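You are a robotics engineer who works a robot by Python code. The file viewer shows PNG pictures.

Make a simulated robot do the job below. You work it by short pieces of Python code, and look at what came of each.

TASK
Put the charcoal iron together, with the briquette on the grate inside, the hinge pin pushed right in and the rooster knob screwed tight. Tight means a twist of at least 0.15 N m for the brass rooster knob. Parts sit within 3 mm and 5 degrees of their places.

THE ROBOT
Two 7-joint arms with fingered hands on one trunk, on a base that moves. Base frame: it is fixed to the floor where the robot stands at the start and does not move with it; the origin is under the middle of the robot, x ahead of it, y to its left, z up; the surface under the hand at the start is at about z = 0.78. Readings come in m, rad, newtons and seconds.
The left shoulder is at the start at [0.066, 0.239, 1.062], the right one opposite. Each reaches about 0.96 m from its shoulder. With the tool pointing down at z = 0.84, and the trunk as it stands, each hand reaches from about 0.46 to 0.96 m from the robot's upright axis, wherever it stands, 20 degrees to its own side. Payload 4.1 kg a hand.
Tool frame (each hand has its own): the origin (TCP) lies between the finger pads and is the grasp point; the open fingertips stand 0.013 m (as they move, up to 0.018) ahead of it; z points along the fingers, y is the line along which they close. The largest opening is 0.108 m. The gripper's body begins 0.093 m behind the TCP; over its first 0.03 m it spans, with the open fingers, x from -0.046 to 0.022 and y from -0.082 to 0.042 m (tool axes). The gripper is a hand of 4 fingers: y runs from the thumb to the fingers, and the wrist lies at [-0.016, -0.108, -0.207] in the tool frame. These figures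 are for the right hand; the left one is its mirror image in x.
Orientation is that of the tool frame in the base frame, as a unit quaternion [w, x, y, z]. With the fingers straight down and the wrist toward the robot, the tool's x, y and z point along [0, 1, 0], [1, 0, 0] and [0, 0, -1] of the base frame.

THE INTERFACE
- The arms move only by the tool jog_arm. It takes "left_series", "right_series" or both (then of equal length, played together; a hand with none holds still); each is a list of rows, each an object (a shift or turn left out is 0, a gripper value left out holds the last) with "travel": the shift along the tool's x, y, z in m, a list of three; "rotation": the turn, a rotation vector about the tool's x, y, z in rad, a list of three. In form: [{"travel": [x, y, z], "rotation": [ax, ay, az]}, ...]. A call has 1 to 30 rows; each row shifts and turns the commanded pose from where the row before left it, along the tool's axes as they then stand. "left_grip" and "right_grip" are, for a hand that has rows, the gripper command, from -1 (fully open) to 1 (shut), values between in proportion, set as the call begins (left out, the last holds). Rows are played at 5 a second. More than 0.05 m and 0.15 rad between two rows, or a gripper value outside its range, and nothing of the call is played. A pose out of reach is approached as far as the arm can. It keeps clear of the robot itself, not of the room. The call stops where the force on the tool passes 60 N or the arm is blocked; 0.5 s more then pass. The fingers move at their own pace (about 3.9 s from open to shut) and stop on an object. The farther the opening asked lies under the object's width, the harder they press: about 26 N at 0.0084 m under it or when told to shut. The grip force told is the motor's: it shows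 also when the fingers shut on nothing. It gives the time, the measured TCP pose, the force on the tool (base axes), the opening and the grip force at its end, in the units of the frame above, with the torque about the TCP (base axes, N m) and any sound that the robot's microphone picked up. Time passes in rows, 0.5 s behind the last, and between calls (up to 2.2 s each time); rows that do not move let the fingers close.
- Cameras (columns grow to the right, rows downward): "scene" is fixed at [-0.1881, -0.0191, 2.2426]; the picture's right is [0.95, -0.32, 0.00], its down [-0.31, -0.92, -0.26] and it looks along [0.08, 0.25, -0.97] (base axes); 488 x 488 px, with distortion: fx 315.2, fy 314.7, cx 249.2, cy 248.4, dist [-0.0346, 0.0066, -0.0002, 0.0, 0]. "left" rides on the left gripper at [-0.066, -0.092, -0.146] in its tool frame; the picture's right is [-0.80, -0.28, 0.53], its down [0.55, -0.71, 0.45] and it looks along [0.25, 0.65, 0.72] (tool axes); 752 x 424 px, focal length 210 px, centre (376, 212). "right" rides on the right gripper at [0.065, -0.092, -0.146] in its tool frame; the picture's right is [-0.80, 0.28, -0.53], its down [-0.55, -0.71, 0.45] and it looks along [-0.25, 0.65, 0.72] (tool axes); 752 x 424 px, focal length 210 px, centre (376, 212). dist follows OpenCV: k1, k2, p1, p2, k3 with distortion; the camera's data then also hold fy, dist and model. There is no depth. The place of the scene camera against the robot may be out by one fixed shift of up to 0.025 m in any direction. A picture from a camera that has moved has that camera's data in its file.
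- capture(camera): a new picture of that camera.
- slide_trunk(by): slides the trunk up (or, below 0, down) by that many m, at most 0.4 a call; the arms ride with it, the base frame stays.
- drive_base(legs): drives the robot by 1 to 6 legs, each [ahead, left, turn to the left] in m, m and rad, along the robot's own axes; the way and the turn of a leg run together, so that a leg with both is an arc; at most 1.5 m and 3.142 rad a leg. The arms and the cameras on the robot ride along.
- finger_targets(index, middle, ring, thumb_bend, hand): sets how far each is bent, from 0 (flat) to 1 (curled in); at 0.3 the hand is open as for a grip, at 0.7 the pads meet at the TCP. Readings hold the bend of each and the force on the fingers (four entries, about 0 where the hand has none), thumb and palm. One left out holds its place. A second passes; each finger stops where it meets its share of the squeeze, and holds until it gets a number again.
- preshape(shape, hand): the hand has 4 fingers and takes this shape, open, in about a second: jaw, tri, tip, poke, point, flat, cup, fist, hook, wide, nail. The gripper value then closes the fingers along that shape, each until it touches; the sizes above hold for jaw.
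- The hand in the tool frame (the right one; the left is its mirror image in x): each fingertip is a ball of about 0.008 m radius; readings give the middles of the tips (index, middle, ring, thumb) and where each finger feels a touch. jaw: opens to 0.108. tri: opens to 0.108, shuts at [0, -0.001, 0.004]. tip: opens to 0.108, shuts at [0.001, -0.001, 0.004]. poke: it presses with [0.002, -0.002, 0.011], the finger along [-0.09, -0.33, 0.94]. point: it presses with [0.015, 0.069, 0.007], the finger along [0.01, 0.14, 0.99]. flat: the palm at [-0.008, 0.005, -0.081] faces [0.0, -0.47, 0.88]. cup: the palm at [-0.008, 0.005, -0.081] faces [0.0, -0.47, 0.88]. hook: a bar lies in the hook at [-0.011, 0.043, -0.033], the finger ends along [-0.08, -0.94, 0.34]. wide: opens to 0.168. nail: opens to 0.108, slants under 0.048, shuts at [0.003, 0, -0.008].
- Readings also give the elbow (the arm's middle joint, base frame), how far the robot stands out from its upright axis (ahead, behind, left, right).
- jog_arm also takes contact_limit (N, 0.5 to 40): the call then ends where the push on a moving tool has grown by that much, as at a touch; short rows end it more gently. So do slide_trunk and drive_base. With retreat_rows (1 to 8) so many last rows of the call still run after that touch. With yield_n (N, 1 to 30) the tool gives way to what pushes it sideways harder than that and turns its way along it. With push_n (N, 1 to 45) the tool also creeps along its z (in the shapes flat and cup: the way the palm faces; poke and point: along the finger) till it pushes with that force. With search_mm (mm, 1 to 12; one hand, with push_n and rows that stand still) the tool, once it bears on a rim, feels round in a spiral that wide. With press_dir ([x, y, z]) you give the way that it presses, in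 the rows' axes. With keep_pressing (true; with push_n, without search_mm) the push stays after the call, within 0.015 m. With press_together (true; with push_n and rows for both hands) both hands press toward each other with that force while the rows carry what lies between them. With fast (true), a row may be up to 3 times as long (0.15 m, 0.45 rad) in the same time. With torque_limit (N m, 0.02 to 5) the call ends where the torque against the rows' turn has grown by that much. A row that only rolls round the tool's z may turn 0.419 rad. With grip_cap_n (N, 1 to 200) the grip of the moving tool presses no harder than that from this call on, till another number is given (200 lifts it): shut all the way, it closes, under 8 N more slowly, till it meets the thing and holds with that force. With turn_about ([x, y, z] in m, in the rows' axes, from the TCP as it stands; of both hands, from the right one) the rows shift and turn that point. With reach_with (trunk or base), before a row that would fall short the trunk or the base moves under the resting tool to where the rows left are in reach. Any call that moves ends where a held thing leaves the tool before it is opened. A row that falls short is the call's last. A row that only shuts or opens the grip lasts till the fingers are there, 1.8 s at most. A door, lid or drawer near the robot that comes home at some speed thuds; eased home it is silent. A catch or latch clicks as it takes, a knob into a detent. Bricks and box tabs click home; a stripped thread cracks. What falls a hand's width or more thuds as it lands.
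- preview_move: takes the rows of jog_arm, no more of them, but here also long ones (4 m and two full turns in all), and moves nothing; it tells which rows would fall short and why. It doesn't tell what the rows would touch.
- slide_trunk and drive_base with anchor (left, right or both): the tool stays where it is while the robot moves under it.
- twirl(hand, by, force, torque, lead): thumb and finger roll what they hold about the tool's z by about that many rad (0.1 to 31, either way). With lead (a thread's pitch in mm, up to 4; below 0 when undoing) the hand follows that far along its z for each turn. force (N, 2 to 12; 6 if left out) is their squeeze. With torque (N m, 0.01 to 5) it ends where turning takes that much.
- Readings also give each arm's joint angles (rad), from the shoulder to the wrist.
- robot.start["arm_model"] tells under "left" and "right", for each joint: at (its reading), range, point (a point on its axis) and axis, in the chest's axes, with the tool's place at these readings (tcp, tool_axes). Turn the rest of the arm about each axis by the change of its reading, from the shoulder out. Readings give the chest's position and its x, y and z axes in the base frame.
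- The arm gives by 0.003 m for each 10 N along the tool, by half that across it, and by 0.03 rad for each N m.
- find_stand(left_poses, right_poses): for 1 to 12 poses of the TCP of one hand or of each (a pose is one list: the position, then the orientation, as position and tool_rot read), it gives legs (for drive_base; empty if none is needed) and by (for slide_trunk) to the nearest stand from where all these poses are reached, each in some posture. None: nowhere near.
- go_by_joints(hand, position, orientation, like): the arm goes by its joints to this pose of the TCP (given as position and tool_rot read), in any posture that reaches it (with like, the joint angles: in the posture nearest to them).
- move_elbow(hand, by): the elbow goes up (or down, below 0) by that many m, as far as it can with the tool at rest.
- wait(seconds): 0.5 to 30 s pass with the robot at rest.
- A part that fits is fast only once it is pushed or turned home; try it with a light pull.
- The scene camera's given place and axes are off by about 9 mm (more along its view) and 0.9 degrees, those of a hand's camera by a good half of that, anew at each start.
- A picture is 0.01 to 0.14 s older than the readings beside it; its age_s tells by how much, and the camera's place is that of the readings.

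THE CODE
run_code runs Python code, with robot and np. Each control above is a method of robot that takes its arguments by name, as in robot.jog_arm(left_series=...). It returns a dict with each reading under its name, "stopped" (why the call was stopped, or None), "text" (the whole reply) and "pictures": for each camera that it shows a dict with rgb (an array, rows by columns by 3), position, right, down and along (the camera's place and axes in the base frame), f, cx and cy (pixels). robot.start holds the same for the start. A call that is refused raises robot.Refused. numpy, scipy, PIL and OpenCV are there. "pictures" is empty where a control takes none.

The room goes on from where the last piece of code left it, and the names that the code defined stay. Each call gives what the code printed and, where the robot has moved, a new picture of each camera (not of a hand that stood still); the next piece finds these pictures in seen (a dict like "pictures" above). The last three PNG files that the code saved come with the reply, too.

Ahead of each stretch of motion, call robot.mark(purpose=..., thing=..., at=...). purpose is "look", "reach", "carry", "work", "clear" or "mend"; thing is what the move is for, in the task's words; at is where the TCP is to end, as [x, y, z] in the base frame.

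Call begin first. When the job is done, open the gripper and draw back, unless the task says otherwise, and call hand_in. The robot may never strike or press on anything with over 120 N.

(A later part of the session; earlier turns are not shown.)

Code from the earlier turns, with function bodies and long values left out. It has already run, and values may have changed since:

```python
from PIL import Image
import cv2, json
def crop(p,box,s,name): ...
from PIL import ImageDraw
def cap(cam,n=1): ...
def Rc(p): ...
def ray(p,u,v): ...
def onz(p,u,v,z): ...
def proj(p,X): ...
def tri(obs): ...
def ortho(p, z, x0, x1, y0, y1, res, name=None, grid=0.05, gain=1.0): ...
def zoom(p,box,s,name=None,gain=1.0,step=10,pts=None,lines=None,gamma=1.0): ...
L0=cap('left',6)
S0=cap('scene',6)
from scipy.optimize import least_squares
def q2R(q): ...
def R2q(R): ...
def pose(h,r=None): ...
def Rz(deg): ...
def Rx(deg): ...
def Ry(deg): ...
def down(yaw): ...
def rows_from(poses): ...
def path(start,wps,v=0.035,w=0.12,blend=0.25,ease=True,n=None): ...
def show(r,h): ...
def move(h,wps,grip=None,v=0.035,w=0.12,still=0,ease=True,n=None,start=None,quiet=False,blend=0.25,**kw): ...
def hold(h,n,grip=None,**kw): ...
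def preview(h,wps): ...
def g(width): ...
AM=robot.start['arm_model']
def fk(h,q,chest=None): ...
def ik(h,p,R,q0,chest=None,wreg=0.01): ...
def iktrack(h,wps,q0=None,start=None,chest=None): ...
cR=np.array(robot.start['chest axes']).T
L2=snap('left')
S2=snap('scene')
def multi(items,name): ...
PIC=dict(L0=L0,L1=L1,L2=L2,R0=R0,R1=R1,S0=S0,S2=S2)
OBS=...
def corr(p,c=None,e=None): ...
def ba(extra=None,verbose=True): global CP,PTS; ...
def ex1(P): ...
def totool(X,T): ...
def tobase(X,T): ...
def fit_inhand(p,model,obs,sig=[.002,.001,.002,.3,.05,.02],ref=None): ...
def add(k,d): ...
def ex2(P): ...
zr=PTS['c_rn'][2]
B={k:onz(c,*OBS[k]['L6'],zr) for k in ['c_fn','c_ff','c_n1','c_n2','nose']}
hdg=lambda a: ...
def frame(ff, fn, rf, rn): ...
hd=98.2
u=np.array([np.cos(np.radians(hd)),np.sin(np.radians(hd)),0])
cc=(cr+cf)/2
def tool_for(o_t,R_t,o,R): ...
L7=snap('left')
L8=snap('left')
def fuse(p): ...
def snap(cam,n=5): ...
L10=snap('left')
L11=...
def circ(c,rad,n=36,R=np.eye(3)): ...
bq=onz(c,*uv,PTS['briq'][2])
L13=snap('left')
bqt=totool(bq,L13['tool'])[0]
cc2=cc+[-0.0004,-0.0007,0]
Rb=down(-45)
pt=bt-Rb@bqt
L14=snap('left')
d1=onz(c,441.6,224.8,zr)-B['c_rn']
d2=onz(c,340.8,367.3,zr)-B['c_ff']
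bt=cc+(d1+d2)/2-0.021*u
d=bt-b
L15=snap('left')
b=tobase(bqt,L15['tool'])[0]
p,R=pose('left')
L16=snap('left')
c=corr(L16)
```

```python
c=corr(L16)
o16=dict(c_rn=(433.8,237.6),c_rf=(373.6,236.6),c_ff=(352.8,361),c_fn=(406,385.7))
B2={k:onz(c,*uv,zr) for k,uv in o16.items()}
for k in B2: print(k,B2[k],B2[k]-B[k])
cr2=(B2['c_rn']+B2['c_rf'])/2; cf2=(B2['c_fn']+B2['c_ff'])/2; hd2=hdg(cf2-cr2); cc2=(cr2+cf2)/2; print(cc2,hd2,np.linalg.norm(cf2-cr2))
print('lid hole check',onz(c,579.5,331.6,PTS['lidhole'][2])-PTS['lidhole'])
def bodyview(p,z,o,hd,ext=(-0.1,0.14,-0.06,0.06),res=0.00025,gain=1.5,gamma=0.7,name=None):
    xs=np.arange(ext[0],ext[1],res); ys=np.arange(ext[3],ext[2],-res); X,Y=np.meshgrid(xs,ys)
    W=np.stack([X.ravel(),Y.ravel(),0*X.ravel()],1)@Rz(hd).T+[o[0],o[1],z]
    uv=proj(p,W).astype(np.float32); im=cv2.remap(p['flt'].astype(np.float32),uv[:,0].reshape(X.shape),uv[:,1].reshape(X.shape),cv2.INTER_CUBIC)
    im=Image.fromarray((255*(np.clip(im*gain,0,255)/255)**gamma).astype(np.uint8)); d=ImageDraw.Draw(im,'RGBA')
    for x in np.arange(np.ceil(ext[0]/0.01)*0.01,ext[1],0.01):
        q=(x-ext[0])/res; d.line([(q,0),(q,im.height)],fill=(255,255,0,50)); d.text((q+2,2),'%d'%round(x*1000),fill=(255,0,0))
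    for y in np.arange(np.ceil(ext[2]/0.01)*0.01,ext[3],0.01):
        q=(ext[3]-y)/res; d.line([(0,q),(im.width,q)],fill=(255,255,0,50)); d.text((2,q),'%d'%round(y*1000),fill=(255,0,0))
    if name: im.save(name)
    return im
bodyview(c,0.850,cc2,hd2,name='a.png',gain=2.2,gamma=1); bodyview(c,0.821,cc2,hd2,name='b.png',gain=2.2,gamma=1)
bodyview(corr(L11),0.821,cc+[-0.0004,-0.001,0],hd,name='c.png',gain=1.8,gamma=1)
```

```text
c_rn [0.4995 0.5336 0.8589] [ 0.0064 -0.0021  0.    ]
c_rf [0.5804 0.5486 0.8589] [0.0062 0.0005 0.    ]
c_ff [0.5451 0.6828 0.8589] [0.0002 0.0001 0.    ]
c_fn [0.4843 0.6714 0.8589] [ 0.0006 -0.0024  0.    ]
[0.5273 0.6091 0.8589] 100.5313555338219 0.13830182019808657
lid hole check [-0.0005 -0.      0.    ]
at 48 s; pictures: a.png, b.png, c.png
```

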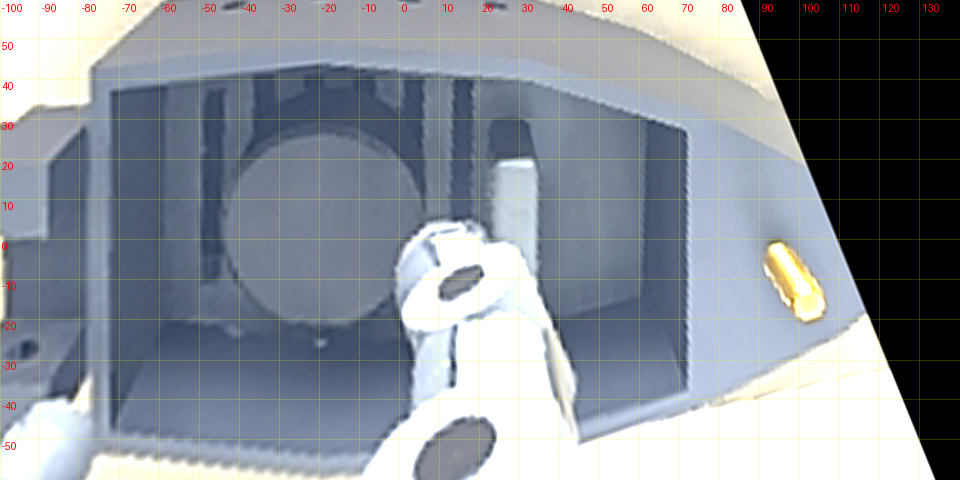

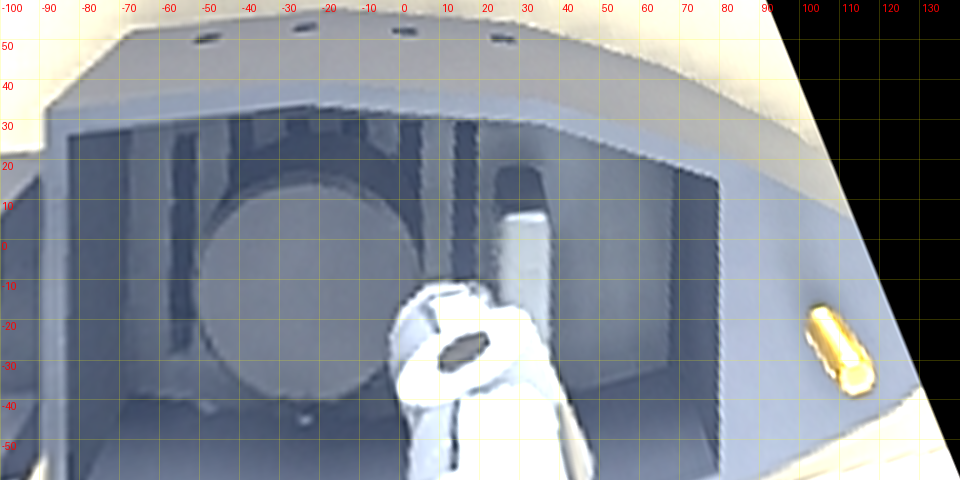

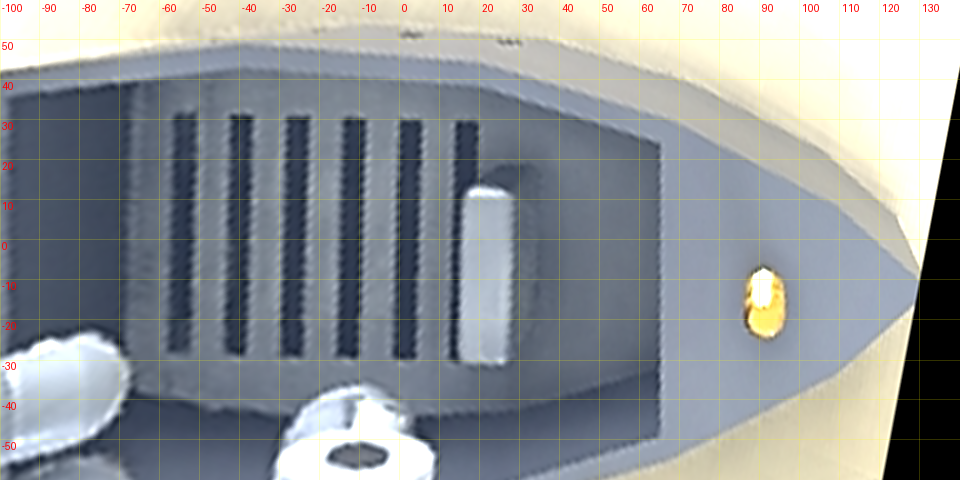

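```python
PIC.update(L11=L11,L14=L14,L16=L16,L7=L7,L15=L15)
multi([(L7,(500,0,700,230),5,dict(gain=1.1,step=20))],'a.png')
zoom(L16,(530,255,752,370),5,'b.png',gain=1.5)
multi([(L16,(545,50,650,160),7,dict(gain=1.3)),(L14,(425,80,465,130),10,dict(gain=1.3))],'c.png')
```

```text
at 48 s; pictures: a.png, b.png, c.png
```

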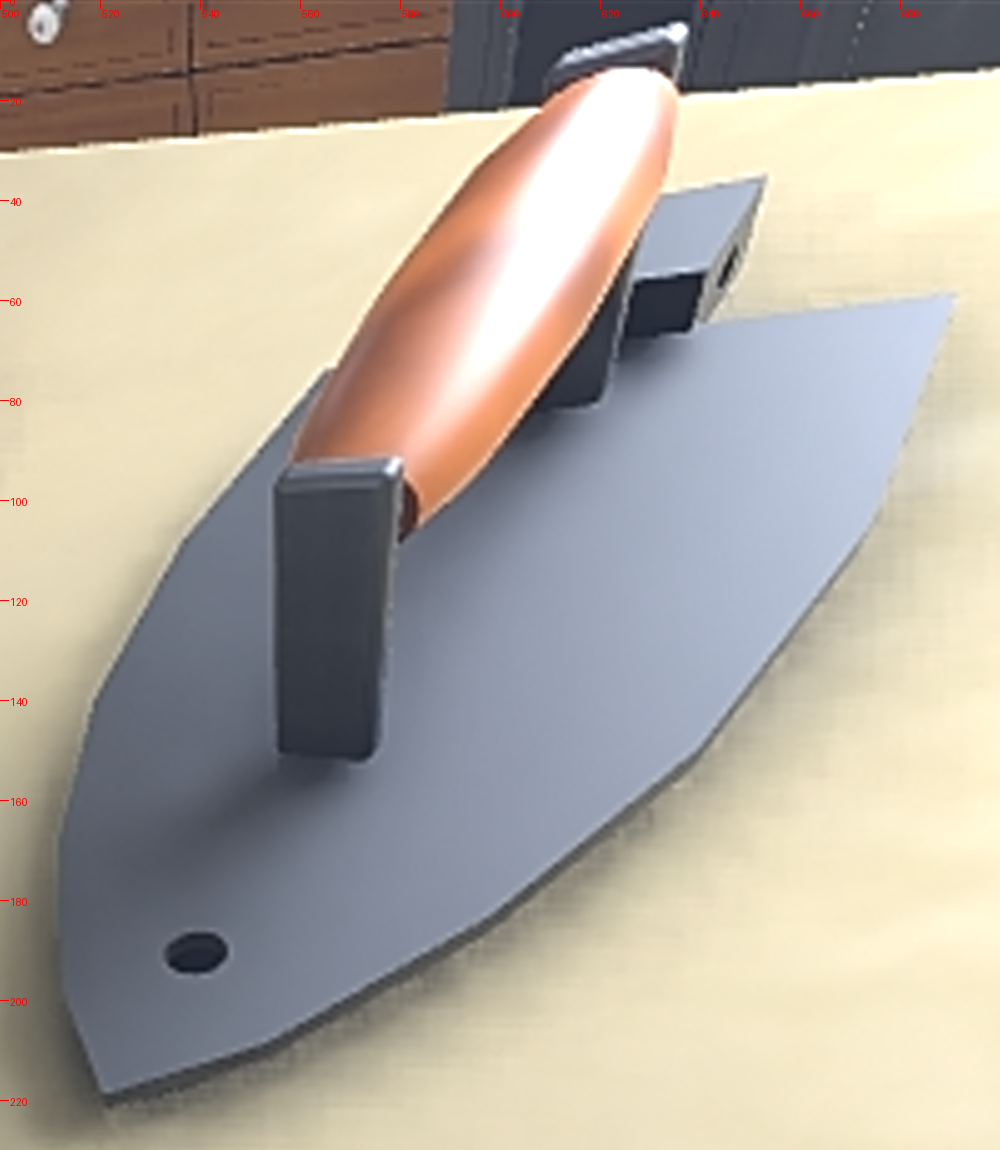

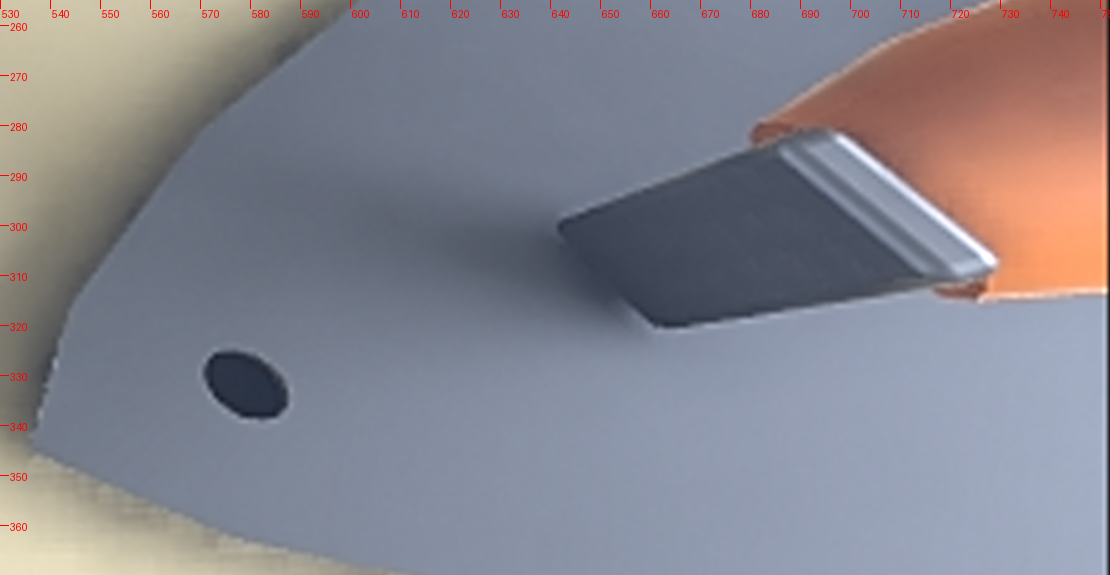

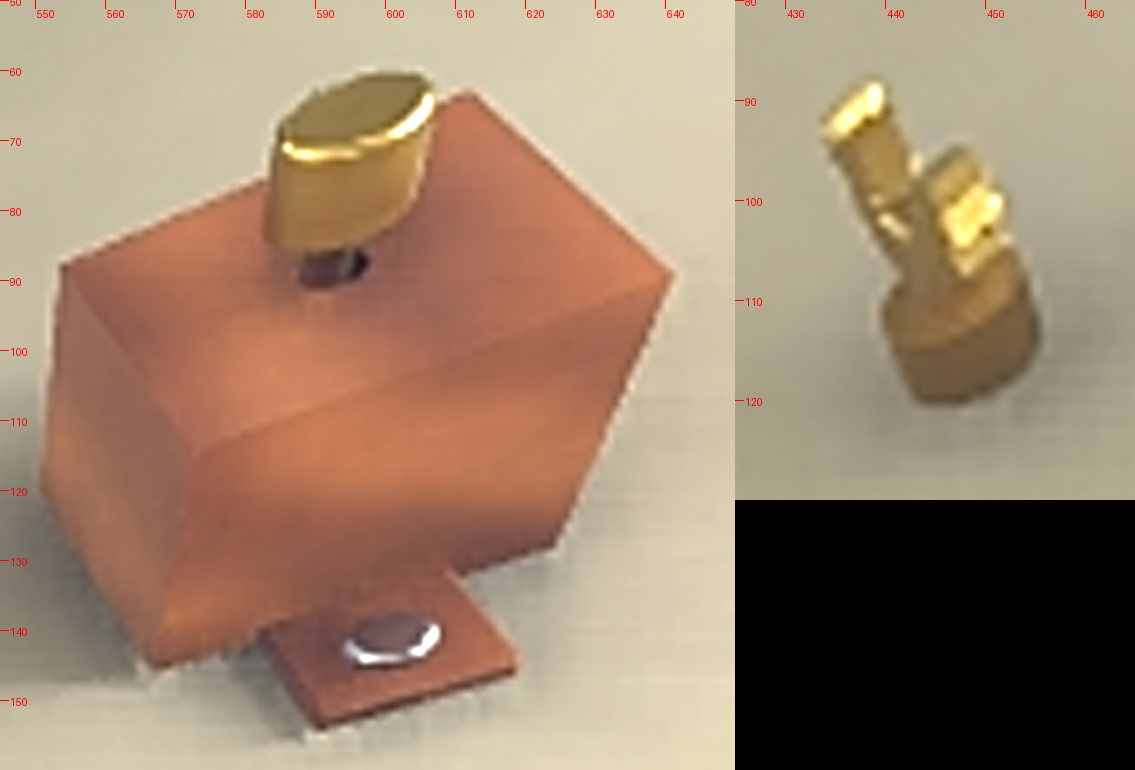

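```python
multi([(L15,(415,52,455,102),10,dict(gain=1.3)),(L10,(328,112,366,150),10,dict(gain=1.1)),(L11,(350,134,386,170),10,dict(gain=1.1))],'a.png')
multi([(L10,(575,0,670,50),8,dict(gain=1.3)),(L8,(615,10,675,65),8,dict(gain=1.3))],'b.png')
zoom(L10,(480,20,600,200),6,'c.png',gain=1.5)
```

```text
at 48 s; pictures: a.png, b.png, c.png
```

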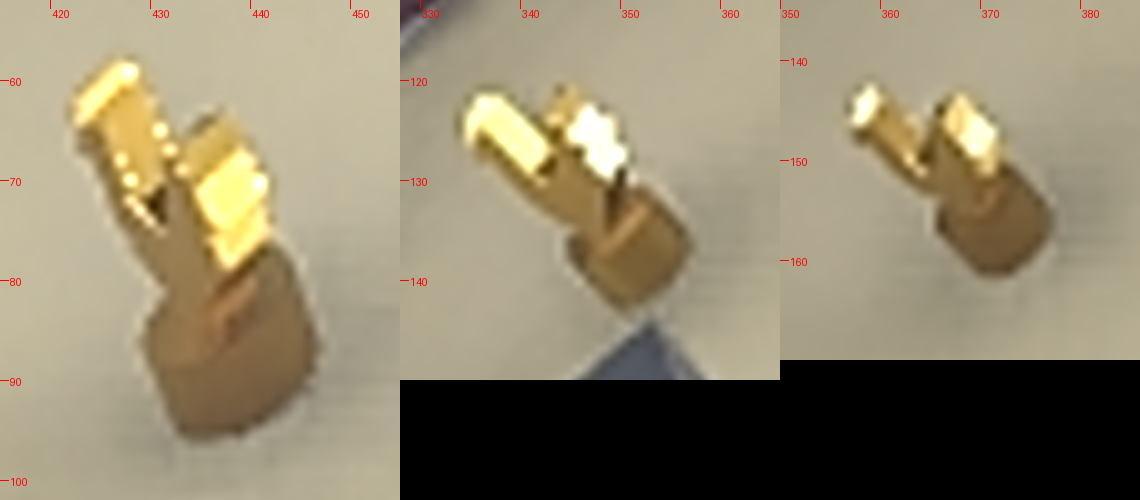

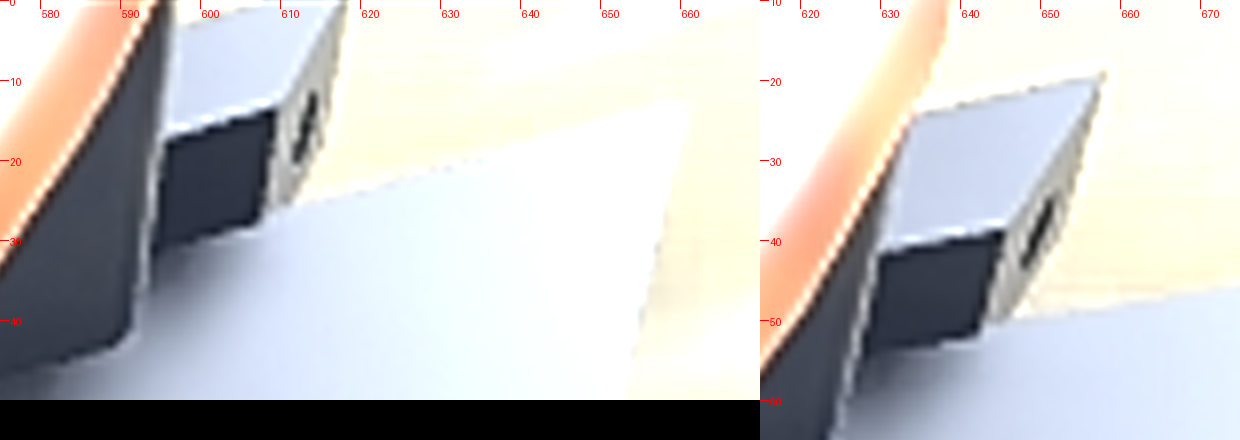

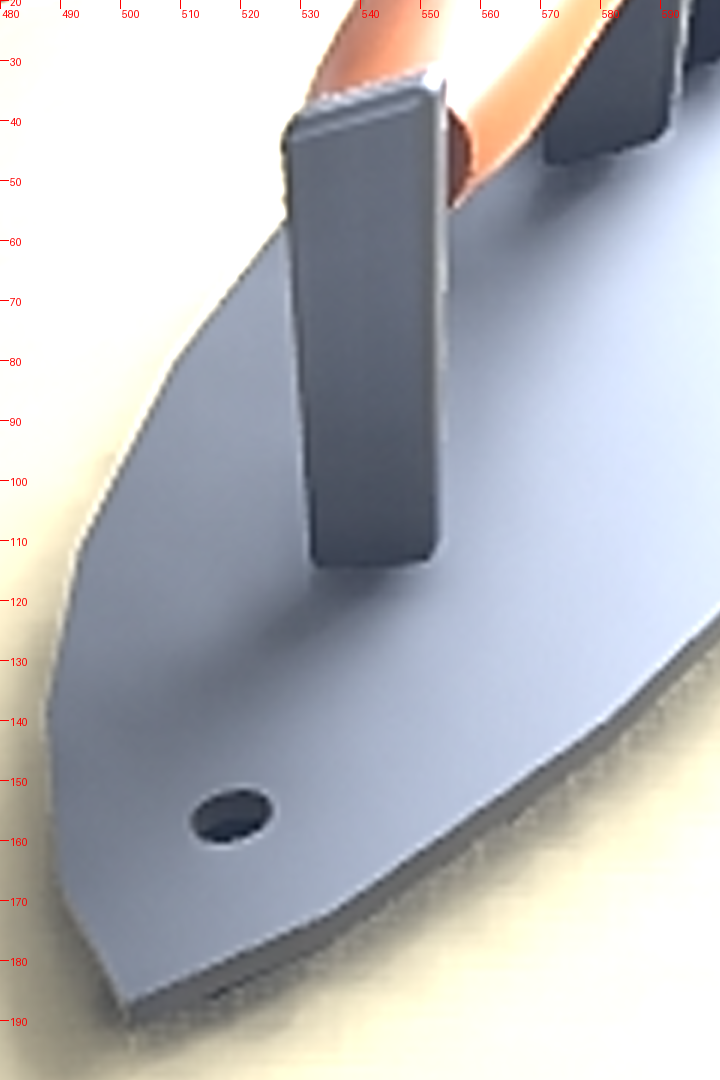

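```python
PIC.update(L10=L10,L8=L8)
add('L7',dict(lidhole=(539.3,190.4),lidtip=(520.6,218.3),lid_rl=(690.8,58.6),lid_rr=(565.2,73.8),k_rl=(653,35),k_fl=(641,54),k_hole=(645.8,53),c_fn=(444.2,307),c_ff=(380.8,331),c_n1=(425.8,215.3),c_n2=(440,257.7),c_rn=(407.4,186.8),post_f=(567.8,93.6),post_r=(623.8,8.8)))
add('L11',dict(lidhole=(534.4,209.2),lidtip=(520.4,235.5),lid_rl=(653.6,92.5),lid_rr=(548.2,97.6),k_rl=(622.6,69.2),k_fl=(613.4,86.3),post_f=(560.6,127.4),post_r=(602.3,51)))
add('L6',dict(k_rl=(594.3,77),k_fl=(588,91.5),post_f=(537.8,125.8),post_r=(571.8,59.7)))
add('L0',dict(k_fr=(580.5,391.7),k_rr=(611.6,409.4),post_f=(472,350.5),post_r=(565.5,406.3)))
add('L10',dict(lidhole=(518.6,155.9),lidtip=(501,186.7),k_fl=(609.8,13),k_hole=(613.2,16.2),post_f=(541.6,35)))
add('L8',dict(k_rl=(657.6,19.2),k_fl=(645.5,38.5),k_hole=(649.9,39)))
add('L16',dict(lidhole=(579.2,331.9),lidtip=(536.3,344.6),post_f=(709.8,294.6),blk1=(553.7,87.7),blk2=(612,62.8),blk3=(641.3,88.8),blk4=(573.3,114.5),ft1=(590.9,152.6),ft2=(619.1,144.6),pin=(595.7,66.4)))
add('L14',dict(blk1=(573.3,50.8),blk2=(644,16.8),blk3=(684.3,41.2),blk4=(599.3,76.8),ft1=(616.8,124.6),ft2=(652.6,113.3),pin=(628.7,16.3)))
del PIC['L15']
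def ex3(P):
    r=ex2(P)+[(P['lid_rl'][2]-P['lid_rr'][2])/0.0003]+[(P[k][2]-P['k_rl'][2])/0.0003 for k in ['k_fl']]
    return r
ba(ex3,verbose=['pin','blk1','blk2','blk3','blk4','ft1','lidhole','lidtip','lid_rl','lid_rr','k_rl','k_fl','k_hole','post_f','post_r','c_rn','c_ff','c_fn'])
P=PTS; lr=(P['lid_rl']+P['lid_rr'])/2; lhd=hdg(P['lidtip']-lr); print(lhd,hdg(P['lidhole']-lr))
lo=P['lidhole'].copy()
LM={k:(P[k]-lo)@Rz(lhd) for k in ['lidhole','lidtip','lid_rl','lid_rr','k_rl','k_fl','k_hole','post_f','post_r']}
for k in ['k_fr','k_rr']: LM[k]=(onz(CP['L0'],*OBS[k]['L0'],P['k_rl'][2])-lo)@Rz(lhd)
for k in LM: print(k,LM[k]*1000)
```

```text
cost 74.48207582515442 n 266
left [ 0.0022 -0.005   0.0047 -0.     -0.0055  0.002 ] [0.0008 0.0008 0.0012 0.0014 0.0017 0.0011]
right [ 0.0038 -0.0038 -0.0054 -0.0018 -0.0028 -0.0007] [0.0023 0.0025 0.0022 0.0047 0.0049 0.0045]
scene [-0.0036  0.0055 -0.0166 -0.0019 -0.0095 -0.0124] [0.011  0.0106 0.0092 0.0067 0.0073 0.0049]
pin [0.386  0.3363 0.8752] sd [0.0005 0.0005 0.0015] max px 0.3
blk1 [0.4175 0.3234 0.8503] sd [0.0005 0.0005 0.0015] max px 0.2
blk2 [0.3719 0.3035 0.8503] sd [0.0005 0.0006 0.0015] max px 0.1
blk3 [0.352  0.3494 0.8504] sd [0.0005 0.0005 0.0015] max px 0.5
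blk4 [0.3974 0.3694 0.8503] sd [0.0005 0.0005 0.0015] max px 0.5
ft1 [0.3771 0.384  0.8037] sd [0.0005 0.0006 0.0016] max px 0.4
c_rn [0.4932 0.5357 0.8601] sd [0.0005 0.0006 0.0014] max px 0.8
c_ff [0.5444 0.6827 0.86  ] sd [0.0006 0.0006 0.0015] max px 0.9
c_fn [0.4835 0.6739 0.8602] sd [0.0005 0.0006 0.0015] max px 0.5
lidhole [0.3751 0.5755 0.8124] sd [0.0005 0.0005 0.0014] max px 0.2
lidtip [0.4013 0.598  0.8125] sd [0.0005 0.0005 0.0014] max px 0.5
lid_rr [0.2809 0.4326 0.8123] sd [0.0006 0.0006 0.0014] max px 0.2
lid_rl [0.2206 0.5019 0.8123] sd [0.0008 0.0007 0.0015] max px 1.1
k_rl [0.2239 0.4624 0.825 ] sd [0.0014 0.0016 0.002 ] max px 0.5
k_fl [0.2427 0.4789 0.825 ] sd [0.0013 0.0015 0.0019] max px 0.3
k_hole [0.2278 0.465  0.8105] sd [0.0022 0.0027 0.0026] max px 0.3
post_f [0.3352 0.5407 0.8797] sd [0.0005 0.0005 0.0014] max px 0.6
post_r [0.2641 0.4791 0.88  ] sd [0.0006 0.0005 0.0014] max px 0.7
40.986653274027255 41.054455778699456
lidhole [0. 0. 0.]
lidtip [34.5104 -0.1951  0.0854]
lid_rl [-164.9052   45.7389   -0.1265]
lid_rr [-164.8418  -46.1291   -0.101 ]
k_rl [-188.3824   13.7937   12.582 ]
k_fl [-163.3498   13.9149   12.5761]
k_hole [-183.7241   13.1563   -1.9044]
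post_f [-52.9782  -0.0601  67.3338]
post_r [-147.0159    0.053    67.6188]
k_fr [-162.7585  -15.6917   12.582 ]
k_rr [-188.0813  -14.6938   12.582 ]
at 48 s; pictures: none, as the robot has not moved
```

```python
zr=0.8601
BM={'c_rn':np.array([-.069,.041,0]),'c_rf':np.array([-.069,-.041,0]),'c_fn':np.array([.069,.0308,0]),'c_ff':np.array([.069,-.0308,0])}
BOBS={
'L0':dict(c_rn=(427.7,253.7),c_rf=(406,225.3),c_ff=(360.7,267.7),c_fn=(370.8,292.4),hole_in=(416.3,227),n_ro=(432.7,239),n_fo=(424.2,245),n_fi=(419.2,239.3),n_ri=(428,232.6),f_ro=(415.3,216.4),f_ri=(418.7,220.6)),
'L6':dict(c_fn=(457,309),c_ff=(401.5,337.1),nose=(461.3,402.3),stud=(432.3,349.2),c_n1=(430.6,230),c_n2=(448.2,266.7)),
'L7':dict(c_fn=(444.2,307),c_ff=(380.8,331),c_n1=(425.8,215.3),c_n2=(440,257.7),c_rn=(407.4,186.8),n_ro=(388,168.4),n_ri=(378.3,175.3),n_fo=(391.7,179.3),n_fi=(381.8,186),f_ri=(358.6,188.8)),
'L10':dict(c_fn=(412.6,287),c_ff=(335.8,327.6),c_rn=(375.4,163),stud=(362.8,345.6),n_ro=(353,144),n_ri=(342.4,153.2),n_fo=(355.2,153),n_fi=(344.4,162.6)),
'L11':dict(c_fn=(463.8,327),c_ff=(403.4,352),c_rn=(413.2,207.2),stud=(437.8,372),n_ro=(393.4,189),n_ri=(383.8,195.6),n_fo=(398.4,200.8),n_fi=(388.6,207.2)),
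'L14':dict(c_rn=(441.6,224.8),c_ff=(340.8,367.3),n_ro=(430.2,189.5),n_ri=(414.4,190.6),n_fo=(426.8,209.8),n_fi=(410.6,210),f_ri=(387,193),f_ro=(376.4,193.8),hole_in=(389.6,206.3)),
'L15':dict(c_rn=(420.8,200),c_ff=(297.6,374.4),n_ro=(407,157),n_ri=(389.6,160.8),n_fo=(401.6,180.4),n_fi=(383.4,182.8),f_ri=(359.2,166.8),f_ro=(348,169),hole_in=(363.2,183)),
'L16':dict(c_rn=(433.8,237.6),c_rf=(373.6,236.6),c_ff=(352.8,361),c_fn=(406,385.7),n_ro=(423,207.6),n_ri=(409.8,208.6),n_fo=(420.6,225.6),n_fi=(407.2,225.6),f_ri=(386.4,210.6),f_ro=(377.2,211),hole_in=(389.3,221.8)),
}
ALLP=dict(PIC); ALLP['L15']=L15
def fit_body(BOBS):
    ks=list(BOBS); ns=sorted({n for k in ks for n in BOBS[k]}-set(['c_rn','c_rf','c_fn','c_ff'])); C={k:corr(ALLP[k]) for k in ks}
    X0=[]
    for n in ns:
        k=[k for k in ks if n in BOBS[k]][0]; X0.append((onz(C[k],*BOBS[k][n],0.87)-cc)@Rz(98.2))
    x0=np.concatenate([np.tile([cc[0],cc[1],zr,np.radians(98.2)],len(ks)),np.ravel(X0)])
    def f(x):
        M=dict(BM); M.update(zip(ns,x[4*len(ks):].reshape(-1,3))); res=[]
        for i,k in enumerate(ks):
            t=x[4*i:4*i+3]; R=Rz(np.degrees(x[4*i+3]))
            res.append(((proj(C[k],np.array([M[n] for n in BOBS[k]])@R.T+t)-np.array(list(BOBS[k].values())))/0.4).ravel()); res.append([(t[2]-zr)/0.0006])
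        return np.concatenate(res)
    s=least_squares(f,x0,x_scale=0.001,loss='soft_l1'); print(s.cost,len(s.fun)-len(x0))
    sd=np.sqrt(np.diag(np.linalg.pinv(s.jac.T@s.jac)))
    for i,k in enumerate(ks): print(k,s.x[4*i:4*i+3],np.degrees(s.x[4*i+3]))
    M=dict(zip(ns,s.x[4*len(ks):].reshape(-1,3)))
    for i,n in enumerate(ns): print(n,(M[n]*1000).round(1),(sd[4*len(ks)+3*i:][:3]*1000).round(1))
    return M,{k:(s.x[4*i:4*i+3],np.degrees(s.x[4*i+3])) for i,k in enumerate(ks)}
M,BP=fit_body(BOBS)
c=corr(S2); print('table',[onz(c,*uv,0.80) for uv in [(325.5,124),(257,179),(435,225),(367,289)]])
print('legs',[onz(c,*uv,0.0) for uv in [(263,231),(258,98),(275,88),(165,125)]])
zoom(S0,(220,220,400,390),6,'a.png'); zoom(L2,(480,0,752,300),4,'b.png',step=20)
```

```text
18.881199928510263 87
L0 [0.5244 0.6107 0.86  ] 98.13230501091047
L6 [0.5245 0.61   0.8597] 98.35609231094857
L7 [0.524  0.6104 0.86  ] 98.32675561883053
L10 [0.5233 0.6097 0.8608] 98.31921677712673
L11 [0.5238 0.6091 0.86  ] 98.3296840777248
L14 [0.5238 0.609  0.8602] 98.31642557161874
L15 [0.5232 0.6093 0.8598] 98.88204968432542
L16 [0.5273 0.6094 0.8601] 100.59304623641347
c_n1 [-14.4  48.    4.7] [5.9 1.4 8.1]
c_n2 [32.5 43.9  3.6] [3.4 1.3 7.1]
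f_ri [-96.9 -16.2  18.8] [0.7 0.7 0.8]
f_ro [-97.  -30.   18.9] [0.7 1.  1. ]
hole_in [-85.3 -14.6   9.8] [0.7 1.  1.2]
n_fi [-75.6  16.1  18.6] [0.5 0.4 0.6]
n_fo [-75.8  31.6  18.2] [0.6 0.4 0.8]
n_ri [-97.   16.2  18.5] [0.6 0.5 0.7]
n_ro [-96.8  32.2  18.9] [0.6 0.4 0.6]
nose [ 128.2  -80.  -249.2] [0.8 0.8 0.2]
stud [91.5  0.3 17.3] [0.3 0.7 1.3]
table [array([0.5189, 0.8827, 0.8   ]), array([0.0658, 0.6829, 0.8   ]), array([0.8245, 0.1813, 0.8   ]), array([ 0.3785, -0.0066,  0.8   ])]
legs [array([0.1183, 0.6481, 0.    ]), array([0.455 , 1.8015, 0.    ]), array([0.6279, 1.856 , 0.    ]), array([-0.3688,  1.7847,  0.    ])]
at 48 s; pictures: a.png, b.png
```

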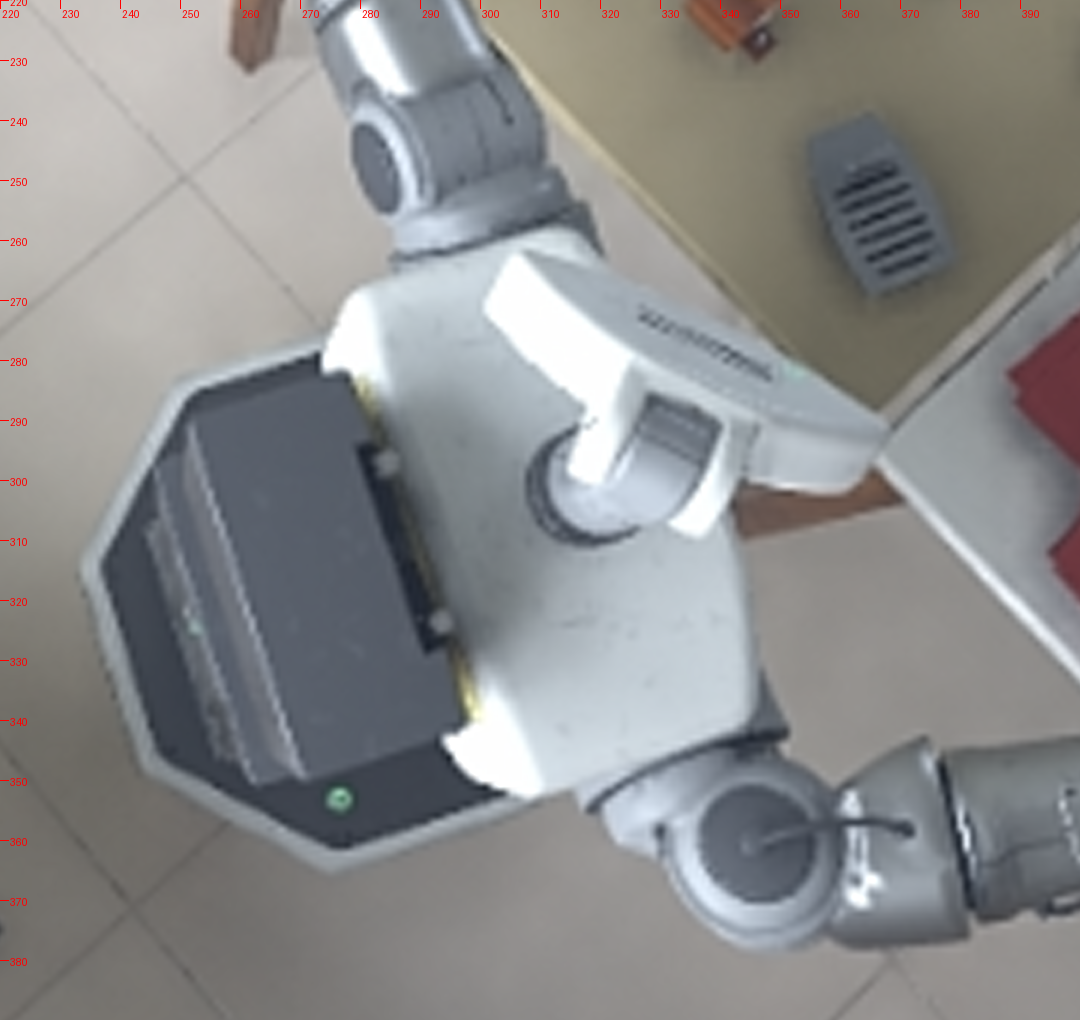

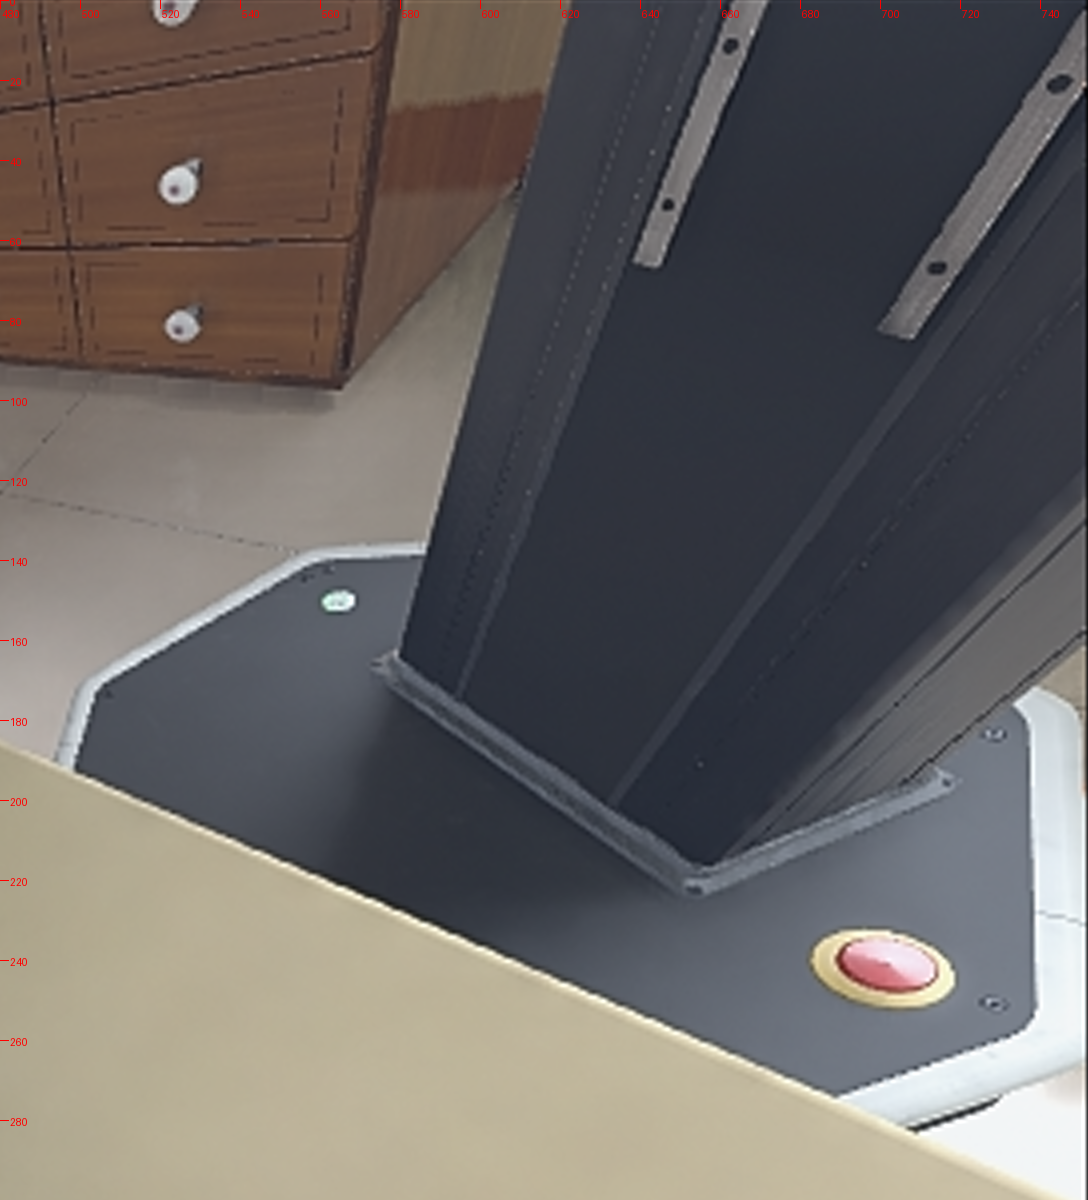

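```python
bo,bh=BP['L16']; bo=bo.copy()
def body(x,y,z): return bo+Rz(bh)@np.array([x,y,z])
def chest_at(x,y,h,z): return (np.array([x,y,z])+Rz(h)@np.array([0.004,0.002,0]),Rz(h)@cR)
def pinR(alpha,roll,hd=None):
    # pin along body +y; tool y toward the nose at roll 0; alpha lifts the wrist
    Bm=Rz(bh if hd is None else hd); z=Bm[:,1]; y=Bm[:,0]; R=np.array([np.cross(y,z),y,z]).T
    return R@Rz(roll)@Ry(-alpha)
rng=np.random.default_rng(0)
def best_ik(h,p,R,ch,n=6):
    rg=np.array(AM[h]['range']); out=[]
    for i in range(n):
        q0=rng.uniform(rg[:,0],rg[:,1])*0.6+0.4*rg.mean(1)
        q,e,m=ik(h,p,R,q0,ch,wreg=0.002)
        if e<0.01:
            q,e,m=ik(h,p,R,0.7*q+0.3*rg.mean(1),ch,wreg=0.01)
            if e<0.01: out.append((m,q))
    return max(out,key=lambda t:t[0]) if out else None
pre=body(-0.086,-0.03-0.075,0.0085); print(pre,pinR(0,0),pinR(30,0),pinR(0,20))
for st in [(0.03,0.22,45),(0.03,0.22,60),(0.03,0.22,75),(0.05,0.26,60)]:
  for al,ro in [(0,0),(0,25),(20,0),(45,0)]:
    ch=chest_at(*st,1.10); b=best_ik('right',pre,pinR(al,ro),ch)
    print(st,al,ro,None if b is None else (round(b[0],2),b[1].round(2),fk('right',b[1],ch)[2][3].round(2)))
hand=body(-0.0085,0,0.063)
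for al,ro in [(0,0),(0,25),(20,0),(45,0)]:
    r=robot.find_stand(left_poses=[list(map(float,hand))+R2q(down(bh-90))],right_poses=[list(map(float,pre))+R2q(pinR(al,ro)),list(map(float,body(-0.086,-0.04,0.0085)))+R2q(pinR(al,ro))]); print(al,ro,r['text'])
```

```text
[0.6464 0.5441 0.8686] [[ 0.     -0.1838 -0.983 ]
 [ 0.      0.983  -0.1838]
 [ 1.      0.      0.    ]] [[-0.4915 -0.1838 -0.8513]
 [-0.0919  0.983  -0.1592]
 [ 0.866   0.     -0.5   ]] [[-0.0629 -0.1727 -0.983 ]
 [ 0.3362  0.9237 -0.1838]
 [ 0.9397 -0.342   0.    ]]
(0.03, 0.22, 45) 0 0 None
(0.03, 0.22, 45) 0 25 None
(0.03, 0.22, 45) 20 0 (np.float64(0.03), array([ 1.08,  0.48, -0.05,  0.54,  1.74, -1.98, -0.24]), array([0.58, 0.29, 0.99]))
(0.03, 0.22, 45) 45 0 (np.float64(0.36), array([ 0.94,  0.69, -0.39,  1.16,  1.86, -1.64, -0.2 ]), array([0.61, 0.2 , 0.97]))
(0.03, 0.22, 60) 0 0 (np.float64(0.03), array([ 1.11,  0.91, -1.64,  0.42, -2.83, -1.95, -0.43]), array([0.63, 0.32, 1.03]))
(0.03, 0.22, 60) 0 25 (np.float64(0.22), array([ 1.05,  1.06, -1.82,  0.74,  0.14,  1.71,  2.78]), array([0.65, 0.26, 1.03]))
(0.03, 0.22, 60) 20 0 (np.float64(0.22), array([ 0.66,  0.89, -0.14,  1.04,  2.18, -1.78, -0.08]), array([0.62, 0.23, 0.94]))
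(0.03, 0.22, 60) 45 0 (np.float64(0.79), array([ 1.11,  1.33, -1.61,  1.18, -0.21,  1.2 ,  2.21]), array([0.66, 0.19, 1.11]))
(0.03, 0.22, 75) 0 0 (np.float64(0.22), array([ 0.58,  1.32, -1.41,  0.89,  0.27,  1.79,  2.38]), array([0.65, 0.27, 1.02]))
(0.03, 0.22, 75) 0 25 (np.float64(0.29), array([ 0.68,  1.43, -1.52,  0.98,  0.12,  1.65,  2.71]), array([0.66, 0.26, 1.06]))
(0.03, 0.22, 75) 20 0 (np.float64(0.45), array([ 0.44,  1.43, -1.02,  1.02, -0.08,  1.56,  2.33]), array([0.66, 0.23, 1.04]))
(0.03, 0.22, 75) 45 0 (np.float64(0.85), array([ 0.83,  1.71, -1.56,  1.38, -0.03,  1.15,  2.03]), array([0.66, 0.21, 1.16]))
(0.05, 0.26, 60) 0 0 (np.float64(0.28), array([ 0.88,  1.13, -1.61,  0.92,  0.21,  1.72,  2.42]), array([0.67, 0.25, 1.01]))
(0.05, 0.26, 60) 0 25 (np.float64(0.25), array([ 0.55,  0.99, -0.25,  1.15,  2.35, -1.76,  0.41]), array([0.65, 0.22, 0.95]))
(0.05, 0.26, 60) 20 0 (np.float64(0.51), array([ 0.89,  1.26, -1.47,  1.08, -0.06,  1.5 ,  2.33]), array([0.68, 0.22, 1.05]))
(0.05, 0.26, 60) 45 0 (np.float64(0.75), array([ 0.97,  1.44, -1.44,  1.35, -0.3 ,  1.15,  2.25]), array([0.68, 0.18, 1.11]))
0 0 legs: [[0.15, 0.3, 0.0], [0.0, 0.0, 1.047]]
by: -0.1
0 25 legs: [[0.15, 0.3, 0.0], [0.0, 0.0, 1.047]]
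by: -0.1
20 0 legs: [[0.15, 0.3, 0.0], [0.0, 0.0, 1.047]]
by: 0.0
45 0 legs: [[0.15, 0.3, 0.0], [0.0, 0.0, 0.524]]
by: -0.1
at 48 s; pictures: scene
```

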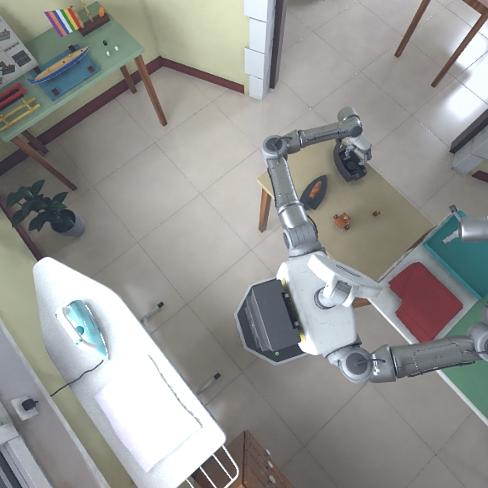

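```python
lo=PTS['lidhole'].copy()
def lid0(x,y,z): return lo+Rz(lhd)@np.array([x,y,z])
c=corr(L7); outl=[(onz(c,*uv,lo[2])-lo)@Rz(lhd) for uv in [(674,105),(639,150.6),(598.6,181.8),(554,208),(536.4,108.4),(518.6,140.8),(511.6,169.4),(512.2,197)]]
print(np.array(outl)*1000)
Tg=(lid0(-0.092,0,0.058),down(lhd-90))
lp=np.array([[.0345,0,0],[.014,.0185,0],[-.022,.0355,0],[-.062,.0465,0],[-.112,.051,0],[-.165,.046,0]]); lp=np.vstack([lp,(lp*[1,-1,1])[::-1]])
kn=np.array([[-.163,.0145,.0126],[-.189,.0145,.0126],[-.189,-.0145,.0126],[-.163,-.0145,.0126],[-.163,.0145,.0126]])
tf=lambda X: tobase(totool(lo+X@Rz(lhd).T,Tg),L11['tool'])
zoom(corr(L11),(200,100,640,424),2,'a.png',step=50,lines=[tf(lp),tf(kn),tf(circ([0,0,0],0.005))])
hp=[[lid0(x,0.0135*np.cos(a),0.057+0.0135*np.sin(a)) for a in np.linspace(0,6.3,30)] for x in (-0.1,-0.08,-0.12)]
zoom(corr(L7),(500,0,700,230),4,'b.png',lines=hp+[lo+lp@Rz(lhd).T])
zoom(corr(L0),(420,300,630,424),5,'c.png',lines=hp+[lo+lp@Rz(lhd).T])
wp=[(Tg[0]+[0,0,0.06],Tg[1]),Tg,(Tg[0]+[0,0,0.10],Tg[1]),(body(0,0,0.12),down(bh-90)),(body(0,0,0.06),down(bh-90))]
preview('left',wp); iktrack('left',wp)
```

```text
[[-108.584    52.1695    0.    ]
 [ -57.8117   48.253     0.    ]
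 [ -20.7492   36.3088    0.    ]
 [  15.0658   18.7923    0.    ]
 [-108.4231  -51.4521    0.    ]
 [ -57.8542  -47.1385    0.    ]
 [ -17.5951  -34.945     0.    ]
 [  15.3815  -17.8718    0.    ]]
every row is in reach
left fingertips at the last pose, as now bent (base frame): [[0.563, 0.607, 0.916], [0.56, 0.625, 0.915], [0.514, 0.635, 0.98], [0.491, 0.606, 0.917]]
[0.3057 0.5152 0.9304] q [-0.7   1.1   0.87  2.29  1.84 -1.37 -0.64] err 0.000 margin 0.23 elbow [-0.09  0.58  1.06]
[0.3057 0.5152 0.8704] q [-0.68  1.04  0.7   2.26  1.72 -1.31 -0.72] err 0.000 margin 0.25 elbow [-0.09  0.57  1.04]
[0.3057 0.5152 0.9704] q [-0.69  1.14  0.97  2.29  1.92 -1.43 -0.59] err 0.000 margin 0.23 elbow [-0.08  0.58  1.07]
[0.5273 0.6094 0.9801] q [-0.13  1.47  0.21  1.96  1.18 -1.13  0.57] err 0.000 margin 0.56 elbow [0.08 0.62 1.13]
[0.5273 0.6094 0.9201] q [-0.13  1.38  0.11  1.94  1.06 -1.07  0.57] err 0.000 margin 0.57 elbow [0.08 0.62 1.09]
at 48 s; pictures: scene, a.png, b.png, c.png
```

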